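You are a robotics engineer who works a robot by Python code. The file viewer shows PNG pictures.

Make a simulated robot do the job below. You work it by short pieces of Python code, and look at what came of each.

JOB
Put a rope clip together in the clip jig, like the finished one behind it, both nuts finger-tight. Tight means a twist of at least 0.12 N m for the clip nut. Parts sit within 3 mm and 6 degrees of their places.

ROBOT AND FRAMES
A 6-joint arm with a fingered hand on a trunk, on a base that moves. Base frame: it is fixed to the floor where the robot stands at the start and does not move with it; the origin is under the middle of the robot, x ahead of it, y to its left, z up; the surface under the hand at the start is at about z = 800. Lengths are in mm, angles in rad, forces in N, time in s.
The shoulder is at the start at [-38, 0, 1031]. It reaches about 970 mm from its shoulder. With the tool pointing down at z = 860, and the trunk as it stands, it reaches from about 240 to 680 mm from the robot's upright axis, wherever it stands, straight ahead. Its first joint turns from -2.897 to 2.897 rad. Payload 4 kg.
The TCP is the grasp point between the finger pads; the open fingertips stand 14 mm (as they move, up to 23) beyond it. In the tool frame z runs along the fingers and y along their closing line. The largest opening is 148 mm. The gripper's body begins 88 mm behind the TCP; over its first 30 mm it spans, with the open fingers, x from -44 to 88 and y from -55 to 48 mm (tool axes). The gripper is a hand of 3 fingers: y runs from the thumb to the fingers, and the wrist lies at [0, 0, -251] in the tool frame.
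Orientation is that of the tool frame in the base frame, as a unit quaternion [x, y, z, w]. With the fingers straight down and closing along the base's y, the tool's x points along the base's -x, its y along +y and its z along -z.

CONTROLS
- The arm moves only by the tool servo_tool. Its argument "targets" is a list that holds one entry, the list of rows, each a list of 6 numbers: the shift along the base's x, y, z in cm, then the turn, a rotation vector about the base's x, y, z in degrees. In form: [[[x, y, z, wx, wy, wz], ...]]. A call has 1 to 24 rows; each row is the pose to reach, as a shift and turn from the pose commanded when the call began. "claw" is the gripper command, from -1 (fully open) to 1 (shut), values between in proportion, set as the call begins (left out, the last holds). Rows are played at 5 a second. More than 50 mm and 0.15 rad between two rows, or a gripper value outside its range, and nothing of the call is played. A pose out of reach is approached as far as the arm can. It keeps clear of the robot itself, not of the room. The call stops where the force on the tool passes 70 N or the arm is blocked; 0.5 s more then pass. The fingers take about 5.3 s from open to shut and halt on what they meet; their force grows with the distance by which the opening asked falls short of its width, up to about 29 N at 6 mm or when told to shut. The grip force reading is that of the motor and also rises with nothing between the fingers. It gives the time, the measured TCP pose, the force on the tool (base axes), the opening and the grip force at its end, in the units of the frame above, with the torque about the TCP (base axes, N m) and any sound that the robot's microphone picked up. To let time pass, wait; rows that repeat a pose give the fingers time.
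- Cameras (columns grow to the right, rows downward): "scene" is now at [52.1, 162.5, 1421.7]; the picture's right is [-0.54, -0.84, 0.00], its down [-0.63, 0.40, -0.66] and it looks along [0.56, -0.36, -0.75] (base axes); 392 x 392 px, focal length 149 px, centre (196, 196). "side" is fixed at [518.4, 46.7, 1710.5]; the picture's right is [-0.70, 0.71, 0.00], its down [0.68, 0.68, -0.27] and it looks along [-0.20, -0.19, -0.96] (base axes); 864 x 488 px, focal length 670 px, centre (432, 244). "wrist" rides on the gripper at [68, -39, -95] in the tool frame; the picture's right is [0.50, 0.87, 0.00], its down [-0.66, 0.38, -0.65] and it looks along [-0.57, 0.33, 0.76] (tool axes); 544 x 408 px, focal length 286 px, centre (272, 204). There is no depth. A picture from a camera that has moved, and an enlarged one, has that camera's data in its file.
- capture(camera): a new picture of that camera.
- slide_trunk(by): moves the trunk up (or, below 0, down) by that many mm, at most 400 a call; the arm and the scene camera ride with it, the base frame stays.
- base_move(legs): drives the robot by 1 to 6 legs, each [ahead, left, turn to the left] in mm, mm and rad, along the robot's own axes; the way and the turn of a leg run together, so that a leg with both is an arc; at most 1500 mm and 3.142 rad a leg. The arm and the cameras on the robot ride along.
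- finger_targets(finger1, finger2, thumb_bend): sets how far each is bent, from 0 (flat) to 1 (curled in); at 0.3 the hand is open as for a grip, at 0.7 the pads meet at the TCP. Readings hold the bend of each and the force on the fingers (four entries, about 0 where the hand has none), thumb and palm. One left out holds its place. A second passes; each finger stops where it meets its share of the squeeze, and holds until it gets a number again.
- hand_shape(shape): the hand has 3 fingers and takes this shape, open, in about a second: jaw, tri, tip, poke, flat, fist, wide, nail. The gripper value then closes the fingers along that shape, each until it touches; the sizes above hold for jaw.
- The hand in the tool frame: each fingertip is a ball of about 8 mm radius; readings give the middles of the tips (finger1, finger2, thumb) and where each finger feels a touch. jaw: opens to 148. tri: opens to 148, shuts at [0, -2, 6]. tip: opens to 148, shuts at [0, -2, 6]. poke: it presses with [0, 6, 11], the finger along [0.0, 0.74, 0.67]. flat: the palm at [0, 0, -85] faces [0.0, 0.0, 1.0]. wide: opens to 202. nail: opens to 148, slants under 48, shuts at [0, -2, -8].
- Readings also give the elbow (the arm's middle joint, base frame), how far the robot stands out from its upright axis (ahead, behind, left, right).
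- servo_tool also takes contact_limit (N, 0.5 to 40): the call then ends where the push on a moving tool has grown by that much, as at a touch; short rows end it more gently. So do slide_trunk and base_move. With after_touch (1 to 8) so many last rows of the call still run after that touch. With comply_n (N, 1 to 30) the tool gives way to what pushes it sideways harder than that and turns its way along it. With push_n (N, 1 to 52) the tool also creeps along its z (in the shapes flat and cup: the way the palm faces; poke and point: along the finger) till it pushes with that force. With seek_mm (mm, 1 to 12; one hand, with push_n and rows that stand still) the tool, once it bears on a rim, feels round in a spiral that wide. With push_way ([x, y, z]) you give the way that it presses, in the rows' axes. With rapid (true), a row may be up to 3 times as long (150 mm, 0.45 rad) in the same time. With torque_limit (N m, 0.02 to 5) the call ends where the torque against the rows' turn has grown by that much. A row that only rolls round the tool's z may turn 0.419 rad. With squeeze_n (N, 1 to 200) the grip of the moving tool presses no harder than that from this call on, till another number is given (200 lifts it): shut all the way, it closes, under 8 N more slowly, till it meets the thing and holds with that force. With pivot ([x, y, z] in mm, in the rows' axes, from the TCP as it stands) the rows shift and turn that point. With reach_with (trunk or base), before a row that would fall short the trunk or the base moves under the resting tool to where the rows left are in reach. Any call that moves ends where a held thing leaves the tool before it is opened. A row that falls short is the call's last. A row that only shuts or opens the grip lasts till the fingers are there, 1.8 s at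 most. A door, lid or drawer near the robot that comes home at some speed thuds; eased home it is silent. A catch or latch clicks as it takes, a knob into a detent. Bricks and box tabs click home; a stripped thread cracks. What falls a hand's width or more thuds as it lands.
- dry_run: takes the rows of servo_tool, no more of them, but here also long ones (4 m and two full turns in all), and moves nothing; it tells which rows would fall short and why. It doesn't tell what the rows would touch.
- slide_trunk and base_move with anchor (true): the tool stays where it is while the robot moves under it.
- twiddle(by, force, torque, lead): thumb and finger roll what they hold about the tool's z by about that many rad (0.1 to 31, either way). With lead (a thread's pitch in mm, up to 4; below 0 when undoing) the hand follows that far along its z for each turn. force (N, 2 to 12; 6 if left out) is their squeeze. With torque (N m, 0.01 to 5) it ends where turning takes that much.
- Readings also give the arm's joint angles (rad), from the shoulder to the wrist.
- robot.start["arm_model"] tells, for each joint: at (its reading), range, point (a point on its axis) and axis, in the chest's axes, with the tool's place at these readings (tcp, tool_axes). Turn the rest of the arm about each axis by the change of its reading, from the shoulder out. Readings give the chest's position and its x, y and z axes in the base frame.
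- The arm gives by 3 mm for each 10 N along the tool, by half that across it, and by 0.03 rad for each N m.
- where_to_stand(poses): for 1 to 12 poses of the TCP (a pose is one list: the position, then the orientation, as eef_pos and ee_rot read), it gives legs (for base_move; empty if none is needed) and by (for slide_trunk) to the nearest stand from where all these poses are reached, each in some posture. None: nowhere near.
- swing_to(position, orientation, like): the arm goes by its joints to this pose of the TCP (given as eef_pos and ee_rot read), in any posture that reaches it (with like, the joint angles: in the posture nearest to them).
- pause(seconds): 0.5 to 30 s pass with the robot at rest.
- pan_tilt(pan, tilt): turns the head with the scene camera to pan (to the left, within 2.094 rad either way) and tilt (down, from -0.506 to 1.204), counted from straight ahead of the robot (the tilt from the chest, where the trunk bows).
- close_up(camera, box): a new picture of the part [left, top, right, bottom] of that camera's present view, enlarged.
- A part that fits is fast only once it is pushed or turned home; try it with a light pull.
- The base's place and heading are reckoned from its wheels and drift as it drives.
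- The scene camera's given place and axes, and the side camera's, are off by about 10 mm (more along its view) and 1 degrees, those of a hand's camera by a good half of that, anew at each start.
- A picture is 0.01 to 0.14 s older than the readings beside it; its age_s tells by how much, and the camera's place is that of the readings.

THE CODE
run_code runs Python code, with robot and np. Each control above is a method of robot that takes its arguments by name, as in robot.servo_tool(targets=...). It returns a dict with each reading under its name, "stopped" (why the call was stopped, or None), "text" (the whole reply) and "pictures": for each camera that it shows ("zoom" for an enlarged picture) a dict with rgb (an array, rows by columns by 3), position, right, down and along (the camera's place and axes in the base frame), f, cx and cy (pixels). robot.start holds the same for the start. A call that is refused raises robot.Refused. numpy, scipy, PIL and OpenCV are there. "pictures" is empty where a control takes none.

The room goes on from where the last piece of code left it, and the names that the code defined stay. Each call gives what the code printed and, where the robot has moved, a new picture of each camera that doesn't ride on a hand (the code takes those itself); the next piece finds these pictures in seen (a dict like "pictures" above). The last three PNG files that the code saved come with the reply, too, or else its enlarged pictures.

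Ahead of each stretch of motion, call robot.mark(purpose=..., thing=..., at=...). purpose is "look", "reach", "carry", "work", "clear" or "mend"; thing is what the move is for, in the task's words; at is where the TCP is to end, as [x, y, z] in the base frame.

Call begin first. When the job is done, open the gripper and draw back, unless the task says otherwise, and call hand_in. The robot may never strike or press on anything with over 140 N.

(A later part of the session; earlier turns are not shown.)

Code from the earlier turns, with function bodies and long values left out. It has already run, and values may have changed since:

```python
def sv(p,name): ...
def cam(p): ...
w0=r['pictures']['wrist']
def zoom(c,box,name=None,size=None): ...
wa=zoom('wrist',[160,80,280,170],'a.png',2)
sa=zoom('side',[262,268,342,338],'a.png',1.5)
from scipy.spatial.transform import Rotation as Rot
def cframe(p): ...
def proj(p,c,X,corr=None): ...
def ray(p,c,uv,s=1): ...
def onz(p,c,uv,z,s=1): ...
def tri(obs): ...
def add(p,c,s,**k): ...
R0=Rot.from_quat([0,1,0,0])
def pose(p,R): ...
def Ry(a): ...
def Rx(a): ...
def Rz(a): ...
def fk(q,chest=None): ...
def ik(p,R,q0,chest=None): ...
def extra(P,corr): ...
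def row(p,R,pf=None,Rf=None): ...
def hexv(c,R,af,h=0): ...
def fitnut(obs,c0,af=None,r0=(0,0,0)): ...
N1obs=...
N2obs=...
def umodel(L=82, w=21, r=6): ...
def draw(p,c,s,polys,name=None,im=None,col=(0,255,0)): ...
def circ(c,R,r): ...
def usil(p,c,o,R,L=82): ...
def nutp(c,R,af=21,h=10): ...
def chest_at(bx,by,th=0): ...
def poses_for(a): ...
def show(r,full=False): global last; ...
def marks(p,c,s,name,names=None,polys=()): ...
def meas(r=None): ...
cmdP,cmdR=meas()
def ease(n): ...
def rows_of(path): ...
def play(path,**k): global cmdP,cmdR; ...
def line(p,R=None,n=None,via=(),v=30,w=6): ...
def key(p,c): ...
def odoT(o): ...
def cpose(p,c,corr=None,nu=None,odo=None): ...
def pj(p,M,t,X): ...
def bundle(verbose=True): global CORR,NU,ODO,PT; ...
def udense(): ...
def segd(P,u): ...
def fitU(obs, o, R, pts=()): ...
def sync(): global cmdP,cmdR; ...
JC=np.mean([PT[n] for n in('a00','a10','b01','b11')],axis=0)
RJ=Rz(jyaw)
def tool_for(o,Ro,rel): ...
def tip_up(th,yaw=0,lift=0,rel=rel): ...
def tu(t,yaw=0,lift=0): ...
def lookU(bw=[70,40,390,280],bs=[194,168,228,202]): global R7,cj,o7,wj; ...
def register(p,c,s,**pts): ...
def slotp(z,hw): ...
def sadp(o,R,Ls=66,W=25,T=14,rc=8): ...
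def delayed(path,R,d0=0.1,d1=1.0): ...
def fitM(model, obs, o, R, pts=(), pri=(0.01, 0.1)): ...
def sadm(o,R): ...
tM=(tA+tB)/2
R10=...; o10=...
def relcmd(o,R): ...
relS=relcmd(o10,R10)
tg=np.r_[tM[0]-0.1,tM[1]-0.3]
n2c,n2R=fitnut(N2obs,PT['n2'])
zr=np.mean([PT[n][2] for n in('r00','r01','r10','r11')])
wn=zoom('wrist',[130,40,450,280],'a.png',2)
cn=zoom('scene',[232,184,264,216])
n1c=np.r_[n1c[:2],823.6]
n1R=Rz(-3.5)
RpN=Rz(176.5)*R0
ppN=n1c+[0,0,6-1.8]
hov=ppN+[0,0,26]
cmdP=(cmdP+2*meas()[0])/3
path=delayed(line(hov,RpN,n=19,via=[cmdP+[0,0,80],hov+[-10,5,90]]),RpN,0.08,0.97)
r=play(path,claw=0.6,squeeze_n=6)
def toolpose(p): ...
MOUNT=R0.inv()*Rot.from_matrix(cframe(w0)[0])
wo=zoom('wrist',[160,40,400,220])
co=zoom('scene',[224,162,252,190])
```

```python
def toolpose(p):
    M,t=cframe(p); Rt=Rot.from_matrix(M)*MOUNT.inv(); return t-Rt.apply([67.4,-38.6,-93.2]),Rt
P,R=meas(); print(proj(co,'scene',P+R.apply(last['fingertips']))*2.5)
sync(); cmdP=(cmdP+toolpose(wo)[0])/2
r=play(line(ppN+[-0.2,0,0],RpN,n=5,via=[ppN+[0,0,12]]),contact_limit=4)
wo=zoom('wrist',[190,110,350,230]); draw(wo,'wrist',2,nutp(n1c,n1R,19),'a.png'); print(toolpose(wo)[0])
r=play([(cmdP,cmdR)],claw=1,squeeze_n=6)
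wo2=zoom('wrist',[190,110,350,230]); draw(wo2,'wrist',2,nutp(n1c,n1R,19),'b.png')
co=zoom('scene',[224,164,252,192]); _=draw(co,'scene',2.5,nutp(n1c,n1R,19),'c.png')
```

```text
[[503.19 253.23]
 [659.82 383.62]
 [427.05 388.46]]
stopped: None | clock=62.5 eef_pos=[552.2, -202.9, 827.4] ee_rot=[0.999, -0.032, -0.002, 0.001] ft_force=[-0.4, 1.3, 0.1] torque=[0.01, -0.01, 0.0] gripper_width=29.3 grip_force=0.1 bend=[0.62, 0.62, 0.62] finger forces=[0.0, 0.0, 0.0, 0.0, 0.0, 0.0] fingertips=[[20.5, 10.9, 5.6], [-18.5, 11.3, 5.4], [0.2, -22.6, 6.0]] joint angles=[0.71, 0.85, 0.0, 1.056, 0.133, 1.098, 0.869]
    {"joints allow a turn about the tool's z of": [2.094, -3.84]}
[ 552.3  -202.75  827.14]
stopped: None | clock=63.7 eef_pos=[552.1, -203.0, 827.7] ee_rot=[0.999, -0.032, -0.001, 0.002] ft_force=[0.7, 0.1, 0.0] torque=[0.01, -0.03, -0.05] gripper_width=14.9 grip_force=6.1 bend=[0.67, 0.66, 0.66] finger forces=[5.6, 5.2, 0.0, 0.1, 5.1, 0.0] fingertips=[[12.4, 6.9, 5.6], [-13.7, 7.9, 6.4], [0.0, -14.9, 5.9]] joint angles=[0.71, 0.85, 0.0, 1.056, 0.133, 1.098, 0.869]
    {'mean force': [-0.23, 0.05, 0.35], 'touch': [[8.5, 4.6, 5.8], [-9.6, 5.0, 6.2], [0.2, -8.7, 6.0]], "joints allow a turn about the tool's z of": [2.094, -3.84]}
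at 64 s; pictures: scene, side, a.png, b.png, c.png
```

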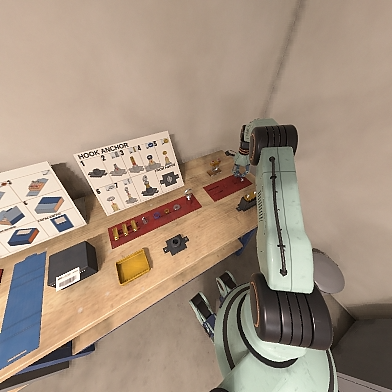

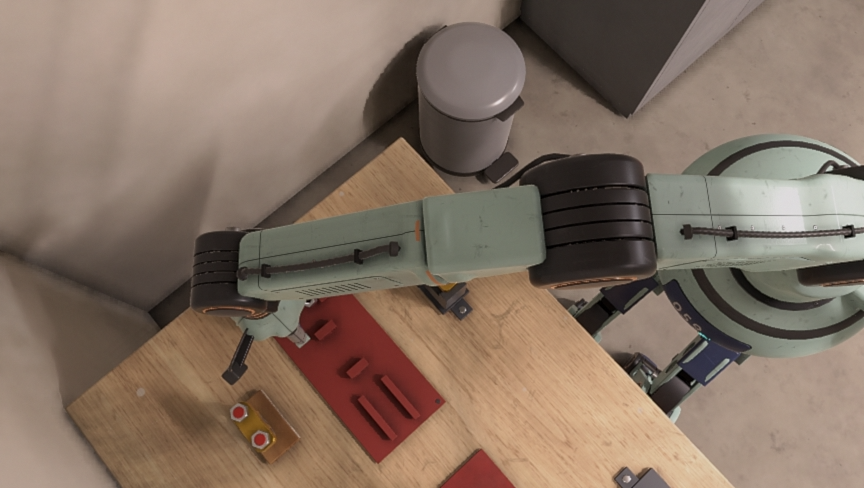

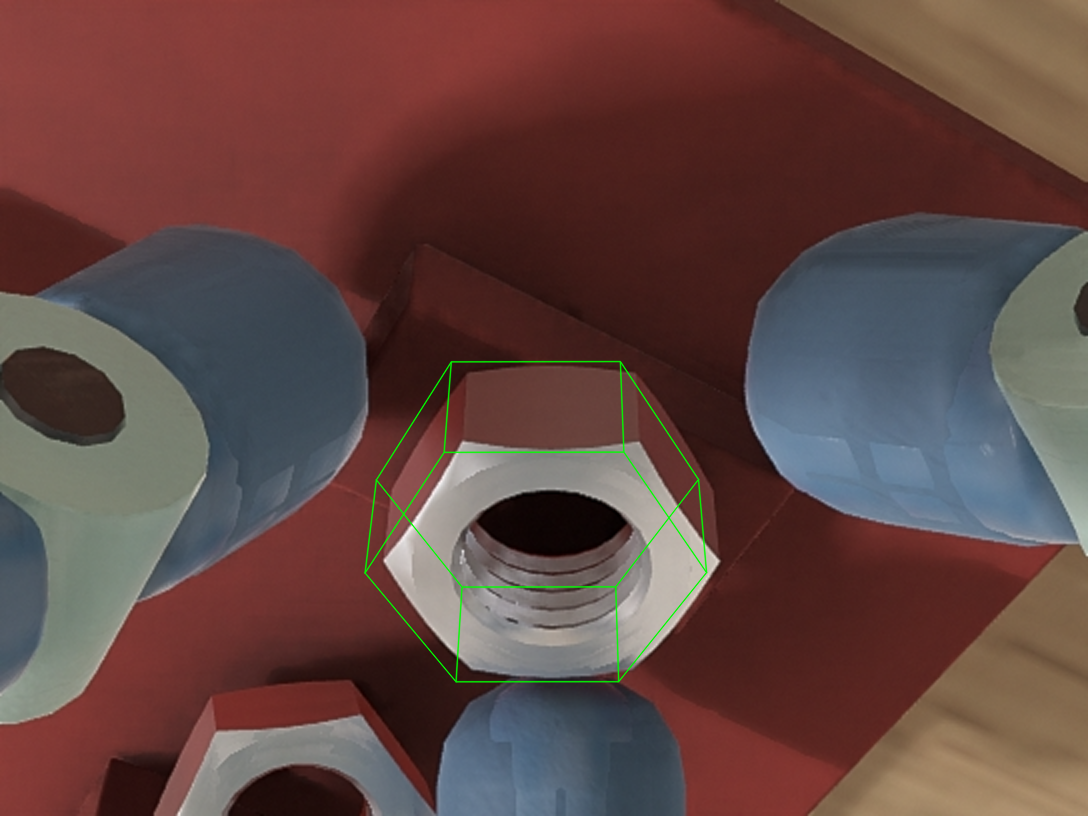

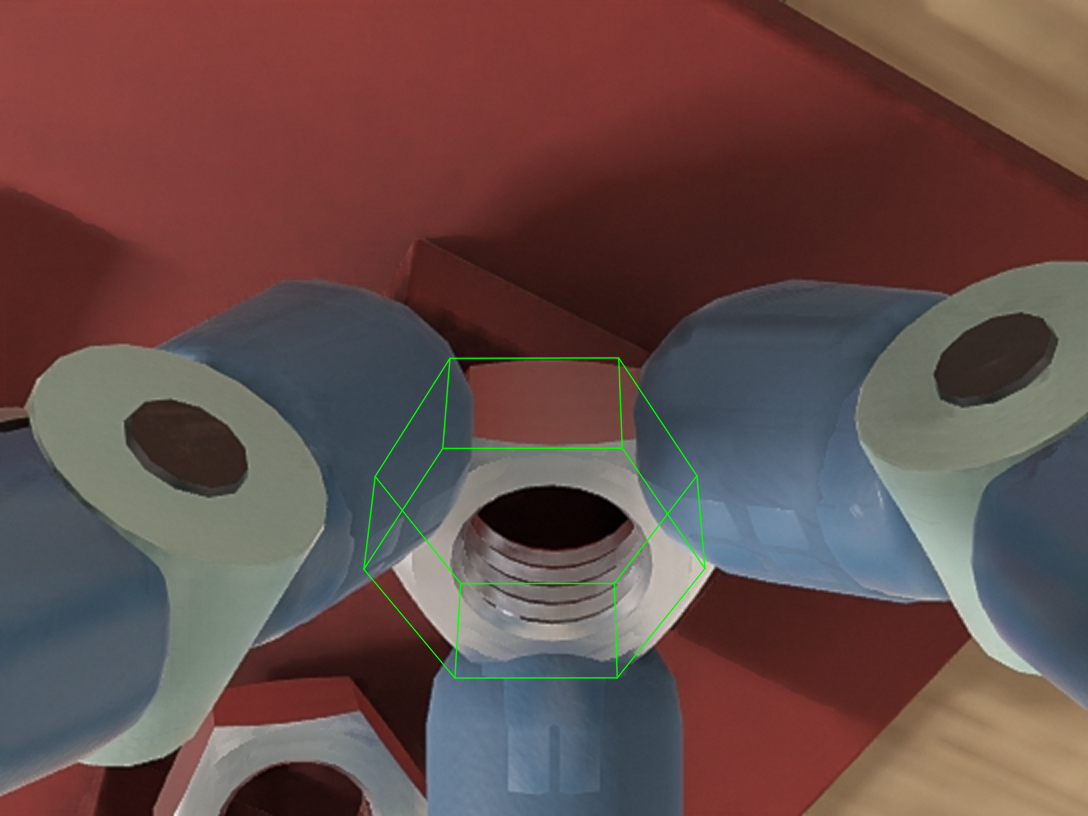

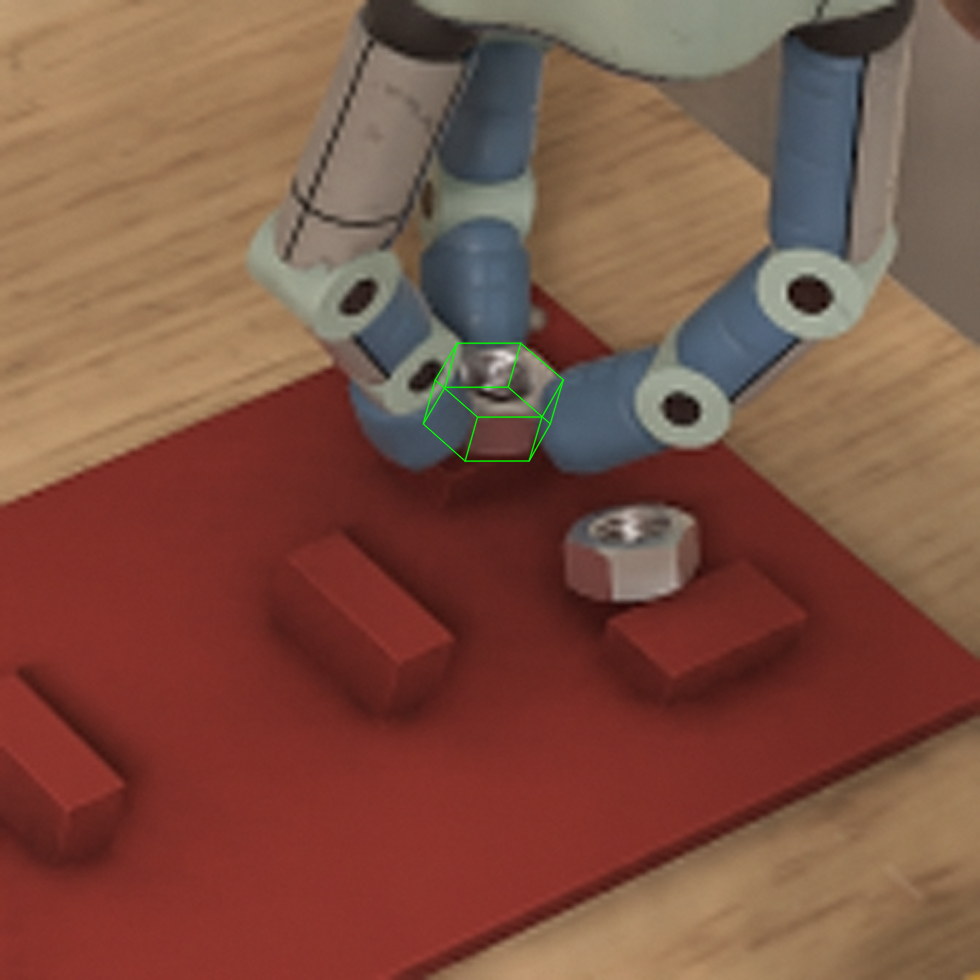

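```python
register(wn,'wrist',2,a10=(479,59),a00=(744,232),a01=(676,320),a11=(415,171),p00=(721,90),b11=(202,571),b10=(231,519),p11=(241,369))
register(cn,'scene',2.5,js2=(209,755),t11=(114,746),b11=(297,413),b10=(356,382),p01=(368,831),p11=(171,629),a00=(843,359),t00=(804,520))
tB2,e=tri([(wn,'wrist',2,(342,659)),(cn,'scene',2.5,(508,331))]); tA2=onz(wn,'wrist',(518,422),tB2[2],2); print(tB2,e,tA2,RJ.inv().apply([tA2-JC,tB2-JC]))
relN=(np.array([-0.4,0.1,4.2]),RpN.inv()*n1R)
ph,Rh=tool_for(tB2+[0,0,14.5],n1R,relN)
sync()
robot.mark(purpose='carry',thing='first clip nut',at=(ph-[0,0,6]).round(1).tolist())
path=line(ph,Rh,n=15,via=[cmdP+[0,0,85],ph+[35,-15,40]])
for p,_ in path[-6:]: print(p)
r=play(path)
def lookN(t,bw=[160,70,400,250],bs=[232,180,264,212]):
    global wp,cp,oN,RN
    wp=zoom('wrist',bw); P,R=toolpose(wp); oN,RN=P+R.apply(relN[0]),R*relN[1]; print('tool',P,'nut-leg',oN-t)
    L=[circ(t,Rz(0),4.5),circ(t-[0,0,11],Rz(0),6)]
    marks(wp,'wrist',2,'a.png',polys=nutp(oN,RN,19)[:1]+L)
    cp=zoom('scene',bs); marks(cp,'scene',2.5,'b.png',names=['js2','b11','b01','p01','p11','t11','a00'],polys=nutp(oN,RN,19)[:1]+L)
lookN(tB2)
```

```text
wrist shift [-0.81  0.93 -0.38] [ 0.   -0.08  0.02] rms 0.24
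scene shift [ 0.06 -0.05  0.18] [0.01 0.03 0.13] rms 0.28
[371.6  -74.27 893.01] [0.3, 0.3] [ 368.13 -115.74  893.01] [[ -0.55 -20.24  25.08]
 [  0.19  21.37  25.08]]
[ 433.59 -113.78  926.67]
[ 416.44 -101.71  927.45]
[400.93 -91.19 925.97]
[387.81 -82.81 922.32]
[377.95 -77.11 917.05]
[372.01 -74.2  911.71]
stopped: None | clock=67.1 eef_pos=[371.7, -74.5, 912.2] ee_rot=[1.0, -0.028, -0.003, -0.001] ft_force=[0.0, -0.6, -0.9] torque=[0.0, -0.01, 0.01] gripper_width=15.7 grip_force=6.3 bend=[0.67, 0.66, 0.66] finger forces=[5.4, 6.0, 0.0, 0.1, 6.2, 0.0] fingertips=[[13.2, 7.1, 6.1], [-14.0, 6.5, 4.3], [0.0, -14.9, 5.9]] joint angles=[0.78, 0.206, 0.0, 1.977, 0.169, 0.84, 0.737]
    {'touch': [[7.6, 4.7, 6.0], [-9.1, 5.3, 5.0], [-0.5, -9.3, 5.5]], "joints allow a turn about the tool's z of": [2.269, -3.665]}
tool [371.58 -74.6  912.1 ] nut-leg [-0.46 -0.39 14.9 ]
a00 (823, 634); a01 (749, 599); a11 (923, 415); a10 (1003, 458); b00 (387, 424); b01 (292, 376); b11 (426, 128); b10 (531, 186); js1 (903, 370); js2 (299, 18); t01 (214, 50); p01 (309, 199); p10 (942, 216); t00 (892, 428); t10 (981, 332); p00 (753, 438); w00 (727, 505); w10 (883, 333); w01 (408, 351); 
a00 (844, 485); b01 (449, 689); b11 (293, 536); js2 (208, 878); t11 (116, 866); p01 (368, 954); p11 (171, 749);
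at 67 s; pictures: scene, side, a.png, b.png
```

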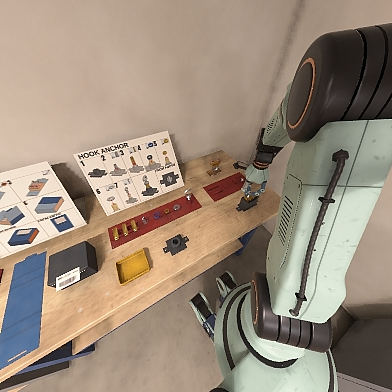

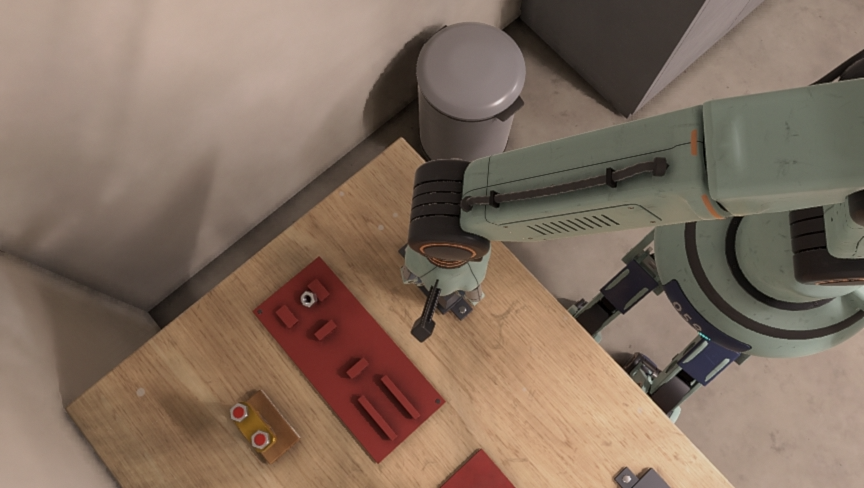

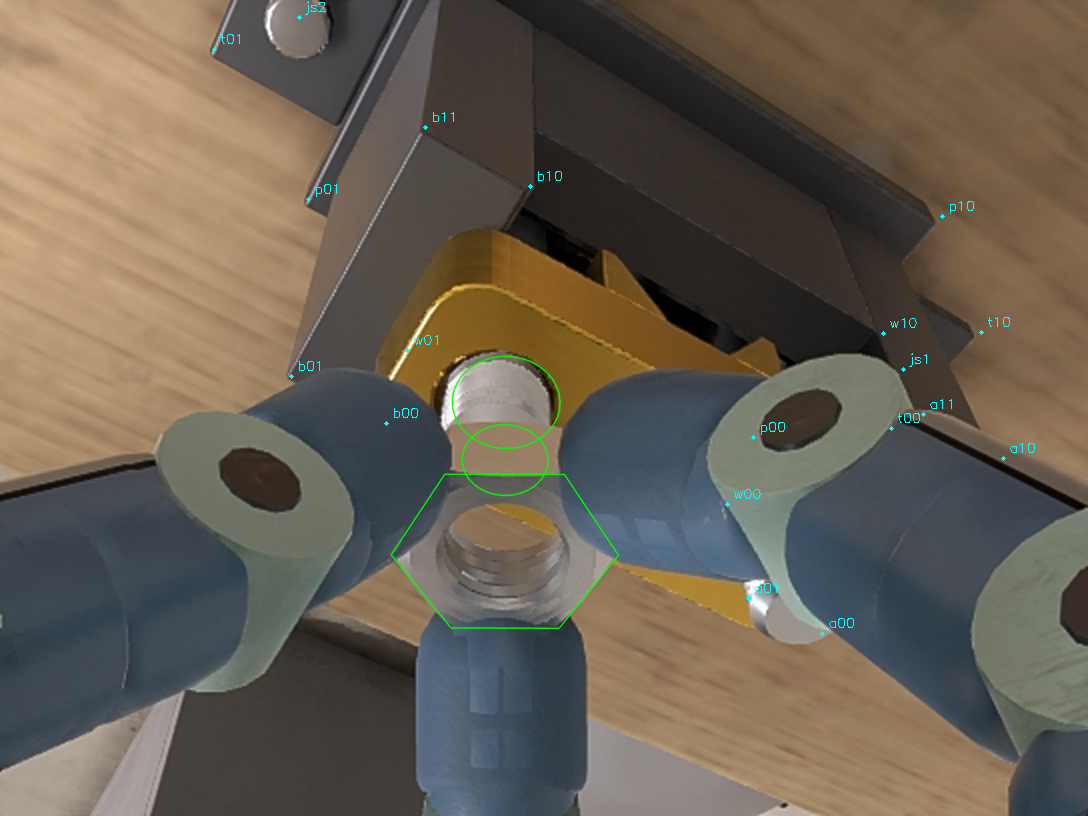

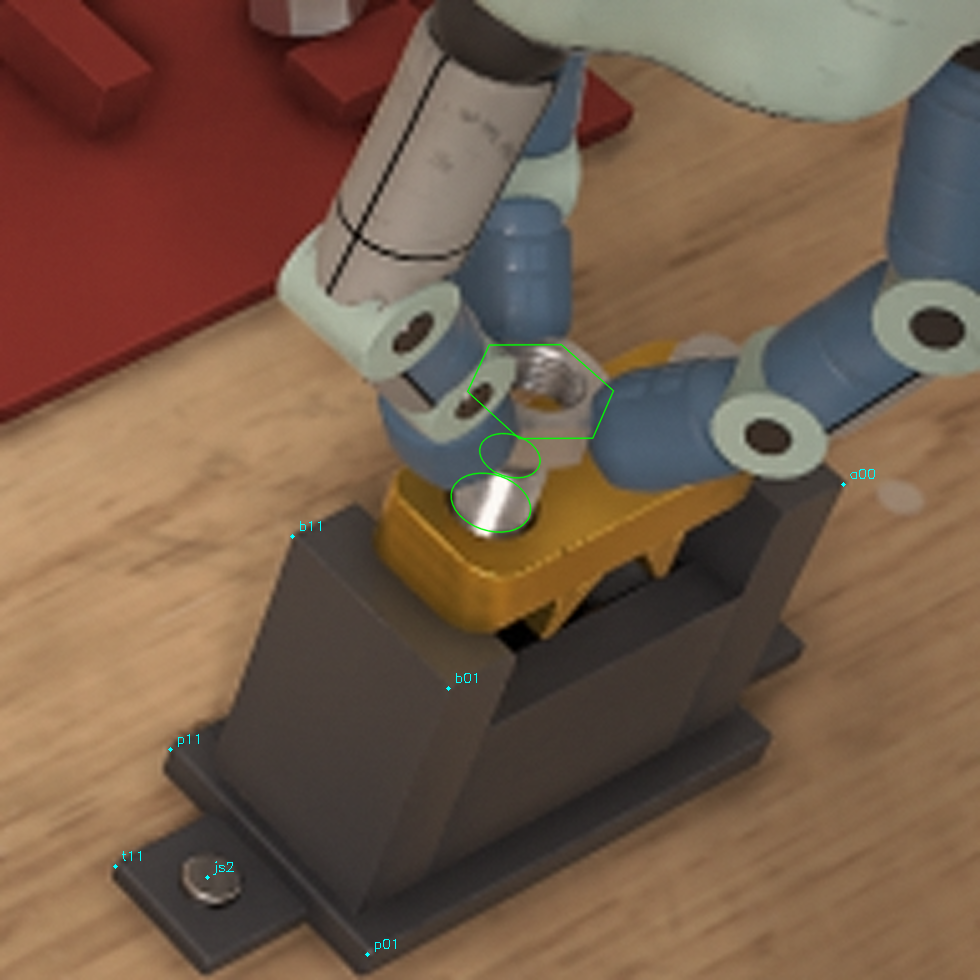

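```python
p0=cmdP+[-0.3,1.0,0]
r=play([(p0-[0,0,z],cmdR) for z in (1,2.5,4,5,6,7,8,9)],contact_limit=2.5)
lookN(tB2)
```

```text
stopped: stopped in row 8: the force on the tool changed by as much as was asked; the commanded pose now lies on the row's line, as far along as the tool got | clock=69.2 eef_pos=[371.0, -73.6, 906.3] ee_rot=[1.0, -0.028, -0.004, -0.001] ft_force=[1.3, 0.2, 2.7] torque=[-0.01, -0.01, 0.02] gripper_width=14.4 grip_force=6.1 bend=[0.66, 0.66, 0.66] finger forces=[5.5, 5.5, 0.0, 0.0, 6.0, 0.1] fingertips=[[13.2, 7.1, 6.1], [-13.8, 7.5, 5.8], [0.0, -14.9, 5.9]] joint angles=[0.777, 0.215, 0.0, 1.99, 0.171, 0.819, 0.737]
    {'touch': [[7.8, 4.2, 6.1], [-9.2, 5.5, 5.7], [-1.0, -9.6, 5.7]], "joints allow a turn about the tool's z of": [2.269, -3.665], 'stopped in row 8': "the force on the tool changed by as much as was asked; the commanded pose now lies on the row's line, as far along as the tool got"}
tool [370.83 -72.69 906.5 ] nut-leg [-1.2   1.51  9.29]
a00 (845, 662); a01 (769, 627); a11 (951, 442); a10 (1032, 486); b00 (400, 450); b01 (303, 403); b11 (443, 151); b10 (551, 210); js1 (923, 388); js2 (309, 32); t01 (222, 64); p01 (318, 215); p10 (965, 233); t00 (911, 447); t10 (1003, 350); p00 (769, 456); w00 (746, 529); w10 (908, 356); w01 (421, 374); 
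a00 (847, 485); b01 (452, 690); b11 (296, 538); js2 (211, 879); t11 (119, 868); p01 (371, 956); p11 (174, 751);
at 69 s; pictures: scene, side, a.png, b.png
```

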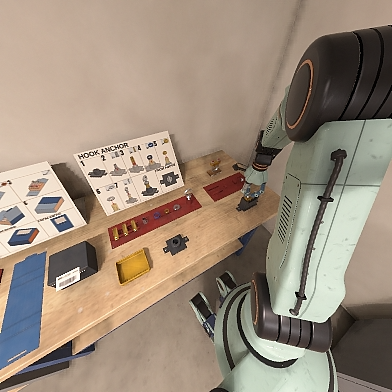

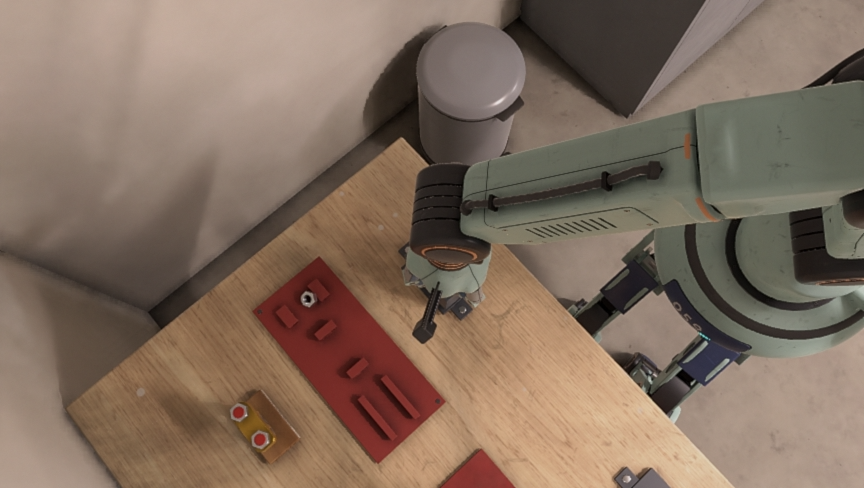

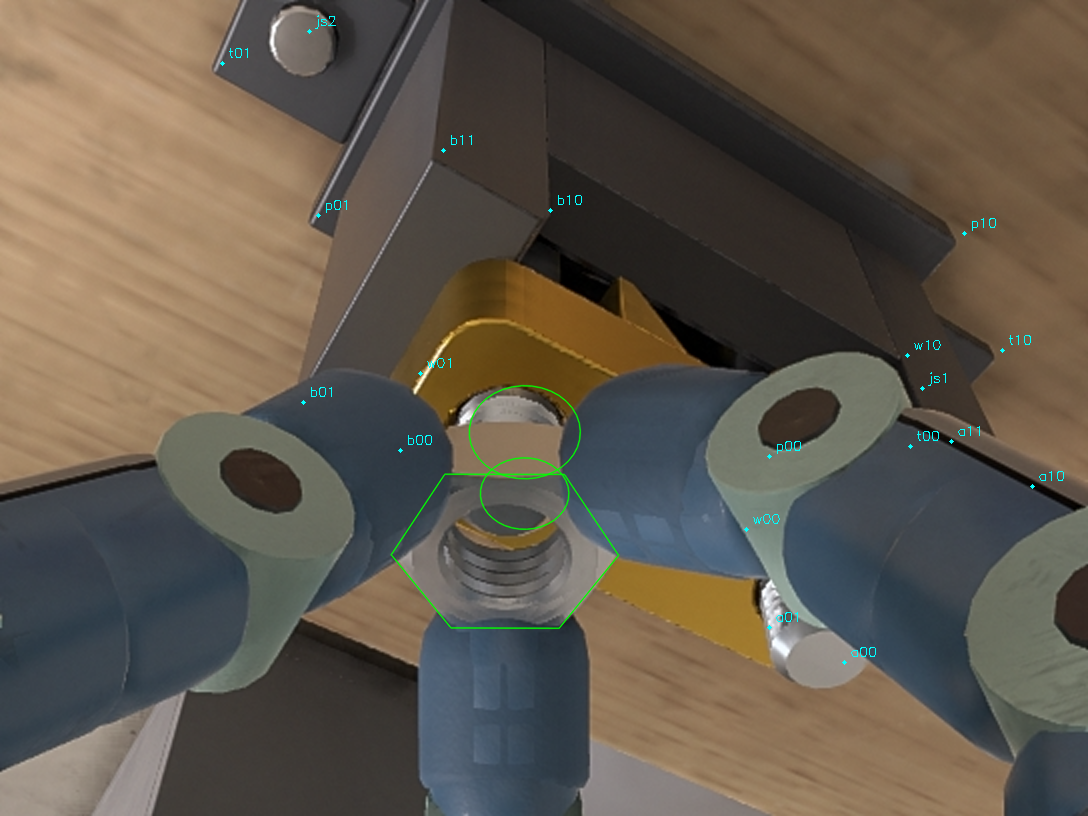

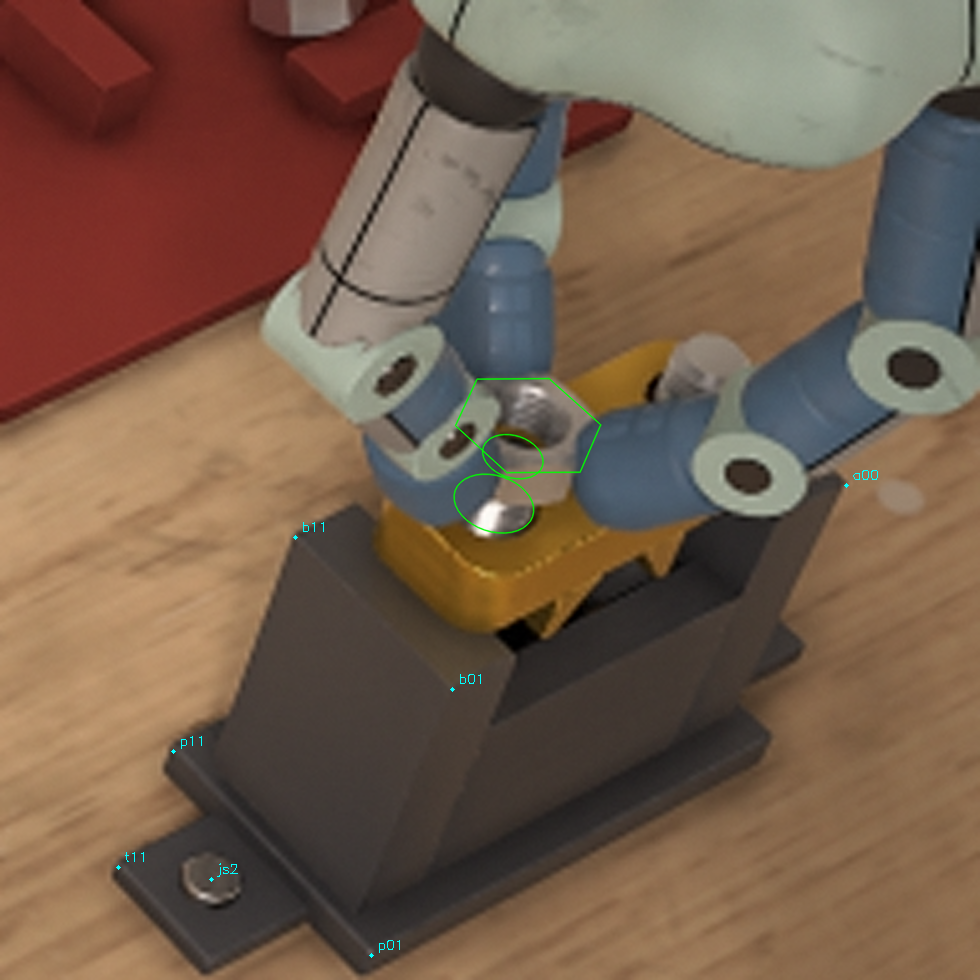

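```python
wq0=zoom('wrist',[221,115,321,190],'c.png',2)
robot.mark(purpose='work',thing='first clip nut',at=[371,-73.6,896.5])
r=robot.twiddle(by=3.14,force=6,lead=1.75); show(r,True)
wq1=zoom('wrist',[200,100,344,208],'a.png',2)
cq=zoom('scene',[236,183,262,209],'b.png',2.5)
```

```text
clock: 82.5
eef_pos: [371.9, -74.2, 904.2]
ee_rot: [1.0, -0.028, -0.002, -0.003]
ft_force: [0.9, 1.0, -0.8]
mean force: [-0.13, 0.09, 0.43]
torque: [0.03, 0.02, -0.01]
gripper_width: 23.6
grip_force: 0.0
shape: tip
bend: [0.64, 0.64, 0.64]
finger forces: [0.0, 0.0, 0.1, 0.1, 0.0, 0.0]
fingertips: [[16.3, 9.9, 6.0], [-17.5, 9.8, 6.8], [0.2, -18.4, 6.1]]
joint angles: [0.782, 0.215, 0.0, 1.993, 0.185, 0.813, 0.721]
elbow: [195.2, 136.7, 1368.4]
trunk travel left (down, up): [-181.0, 136.0]
robot x, y, heading: [84.5, 220.0, -0.005]
stands out: [383.0, 312.0, 359.0, 354.0]
chest position: [17.2, 220.9, 1036.5]
chest axes: [[0.9827, -0.0026, -0.1854], [0.0026, 1.0, 0.0], [0.1854, -0.0005, 0.9827]]
head pan, tilt: [-0.569, 0.846]
fingers rolled: 3.142
strokes: 3
at 83 s; pictures: scene, side, c.png, a.png, b.png
```

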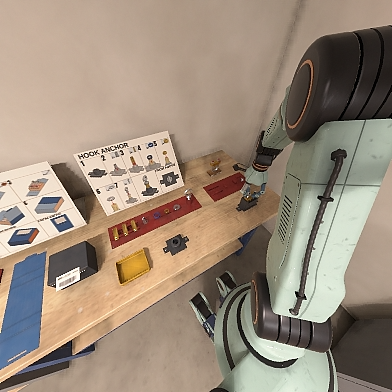

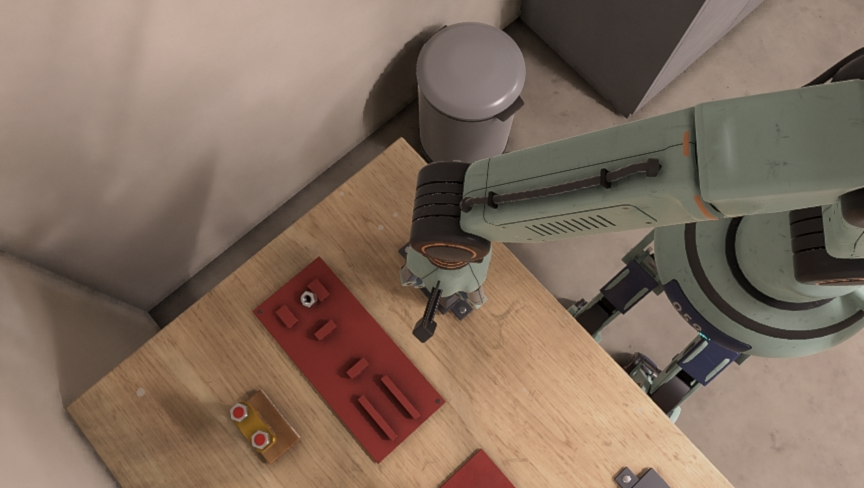

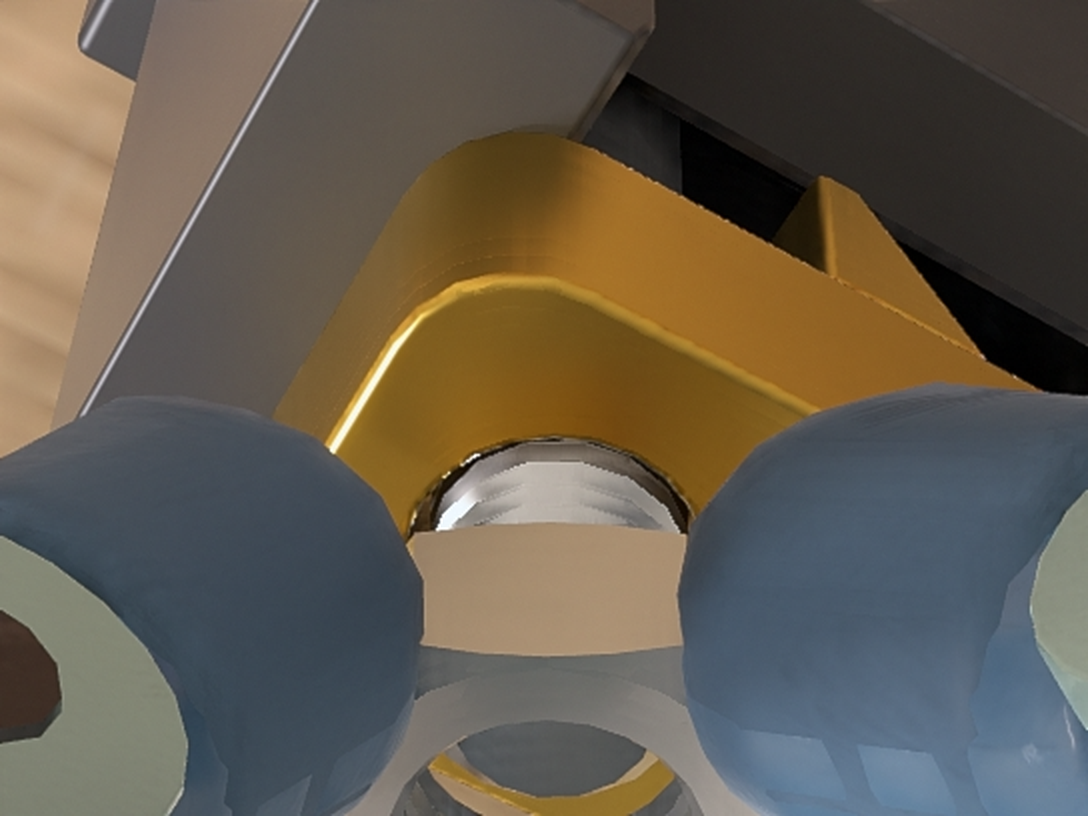

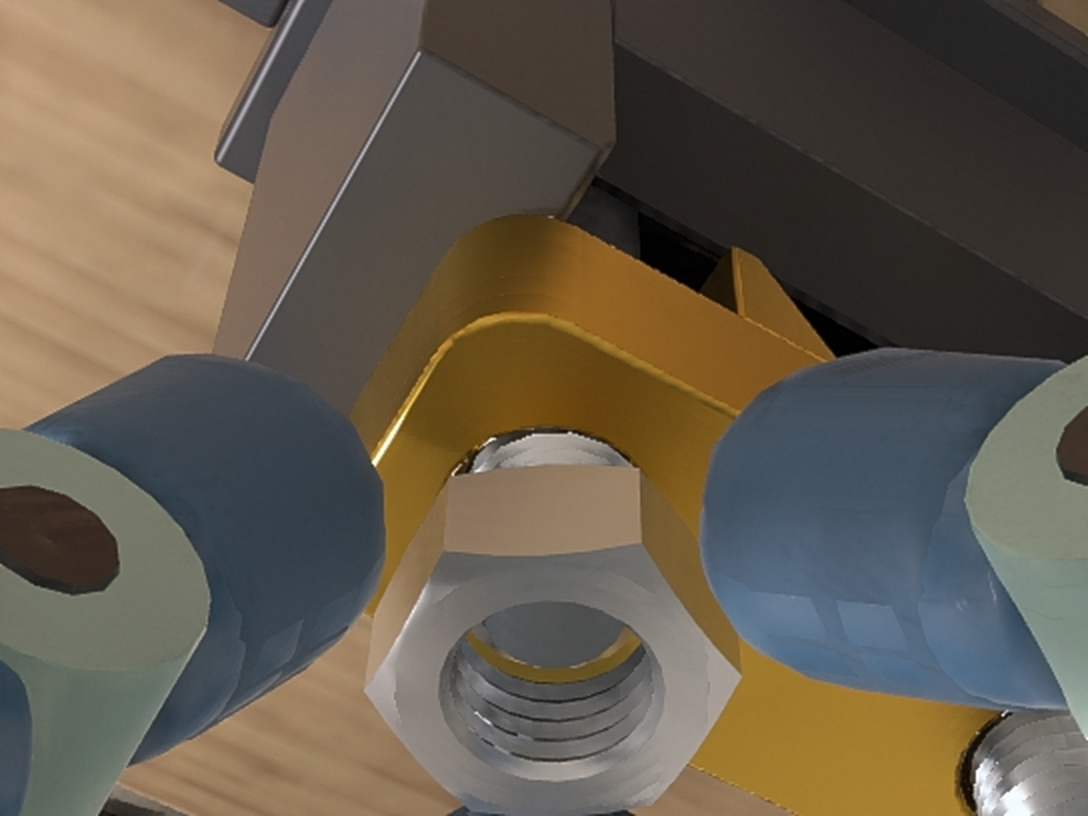

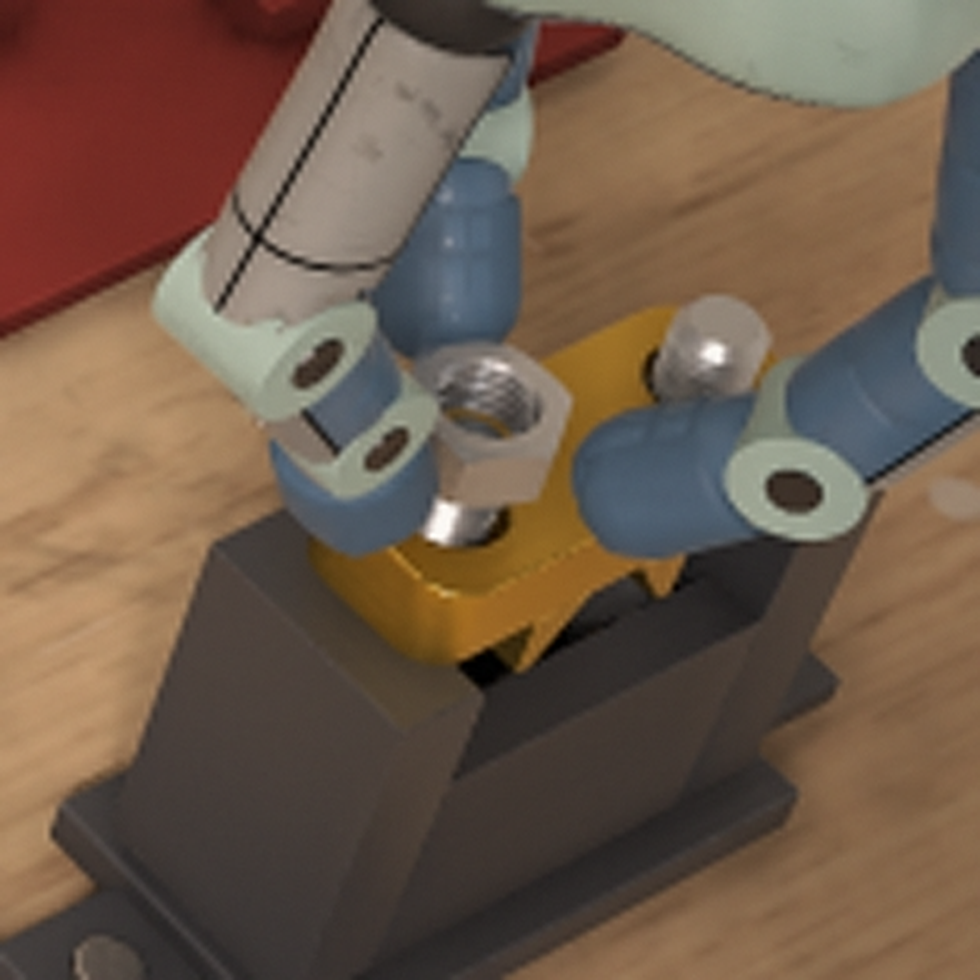

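```python
import time; t0=time.time()
r=robot.twiddle(by=6.283,force=6,lead=1.75); show(r); print(time.time()-t0)
wq2=zoom('wrist',[200,100,344,208],'a.png',2)
cq2=zoom('scene',[236,183,262,209],'b.png',2.5)
```

```text
stopped: None | clock=104.8 eef_pos=[371.1, -72.8, 901.5] ee_rot=[0.999, -0.032, -0.002, -0.002] ft_force=[-0.2, 0.4, 0.1] torque=[-0.03, 0.03, -0.02] gripper_width=24.0 grip_force=0.0 bend=[0.64, 0.63, 0.64] finger forces=[0.1, 0.1, 0.0, 0.1, 0.0, 0.0] fingertips=[[16.3, 9.9, 6.0], [-16.9, 10.7, 6.6], [-0.6, -20.9, 6.4]] joint angles=[0.78, 0.22, 0.0, 1.995, 0.183, 0.808, 0.733]
    {'mean force': [-0.03, -0.23, 0.17], 'fingers rolled': 6.283, 'strokes': 4}
18.322900772094727
at 105 s; pictures: scene, side, a.png, b.png
```

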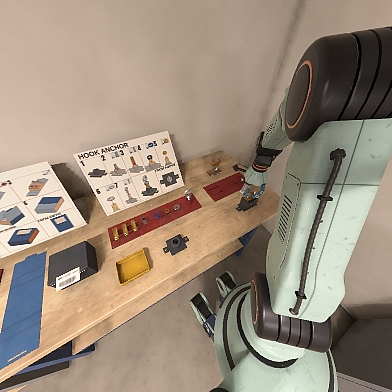

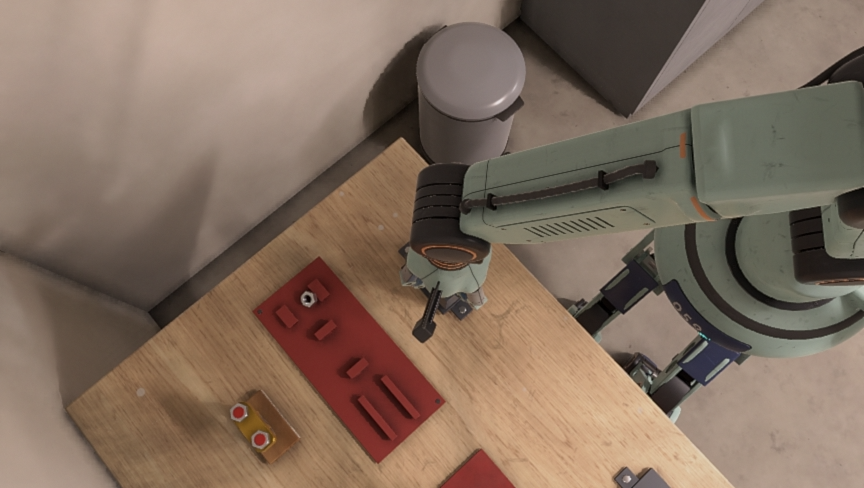

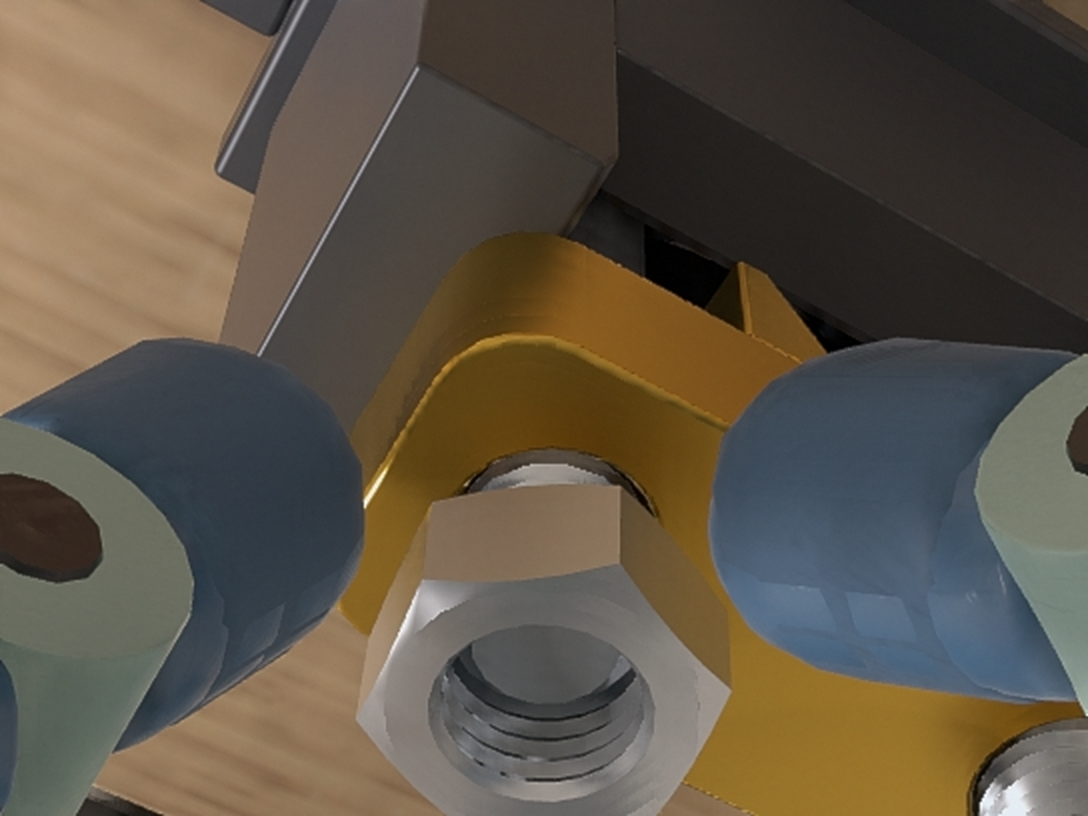

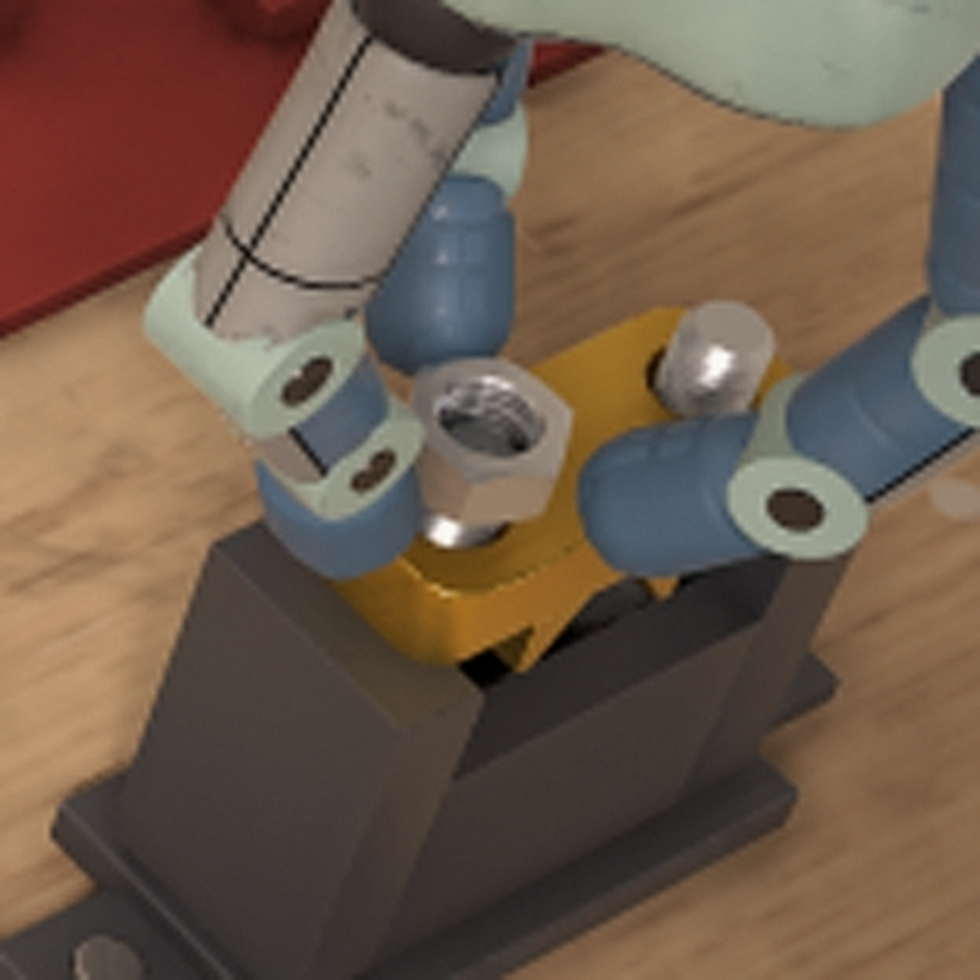

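```python
register(wq1,'wrist',2,b11=(421,50),b10=(606,150),p01=(216,158)); register(wq2,'wrist',2,b11=(418,66),b10=(608,165),p01=(218,171))
for q in(cq,cq2): register(q,'scene',2.5,b11=(215,549),b00=(481,697),b01=(404,737),p11=(62,812),t00=(836,681))
print(tri([(wq1,'wrist',2,(553,685)),(cq,'scene',2.5,(487,393))]),tri([(wq2,'wrist',2,(543,707)),(cq2,'scene',2.5,(490,411))]))
r=robot.twiddle(by=18.85,force=6,lead=1.05,torque=0.2); show(r)
wq3=zoom('wrist',[200,105,344,213],'a.png',2)
cq3=zoom('scene',[236,183,262,209],'b.png',2.5)
```

```text
wrist shift [-0.43 -0.13  0.07] [ 0.05 -0.04 -0.  ] rms 0.11
wrist shift [0.32 0.31 0.16] [-0.01  0.06  0.06] rms 0.13
scene shift [-0.16 -0.17 -0.12] [0.02 0.03 0.08] rms 0.25
scene shift [-0.16 -0.17 -0.12] [0.02 0.03 0.08] rms 0.25
(array([373.37, -73.55, 901.83]), [0.64, 0.64]) (array([371.94, -73.16, 900.02]), [0.7, 0.7])
stopped: None | clock=161.3 eef_pos=[371.1, -75.7, 896.7] ee_rot=[0.999, -0.041, -0.012, -0.001] ft_force=[0.2, -0.1, 0.2] torque=[0.06, -0.01, 0.02] gripper_width=21.8 grip_force=0.2 bend=[0.63, 0.64, 0.64] finger forces=[0.1, 0.4, 0.1, 0.0, 0.1, 0.0] fingertips=[[16.3, 9.9, 6.0], [-16.5, 10.0, 5.4], [-0.5, -19.4, 6.6]] joint angles=[0.773, 0.236, 0.0, 1.984, 0.161, 0.812, 0.773]
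    {'mean force': [0.07, 0.05, 0.31], 'touch': [None, [-12.3, 13.6, 16.5], None], 'fingers rolled': 18.85, 'strokes': 8}
at 161 s; pictures: scene, side, a.png, b.png
```

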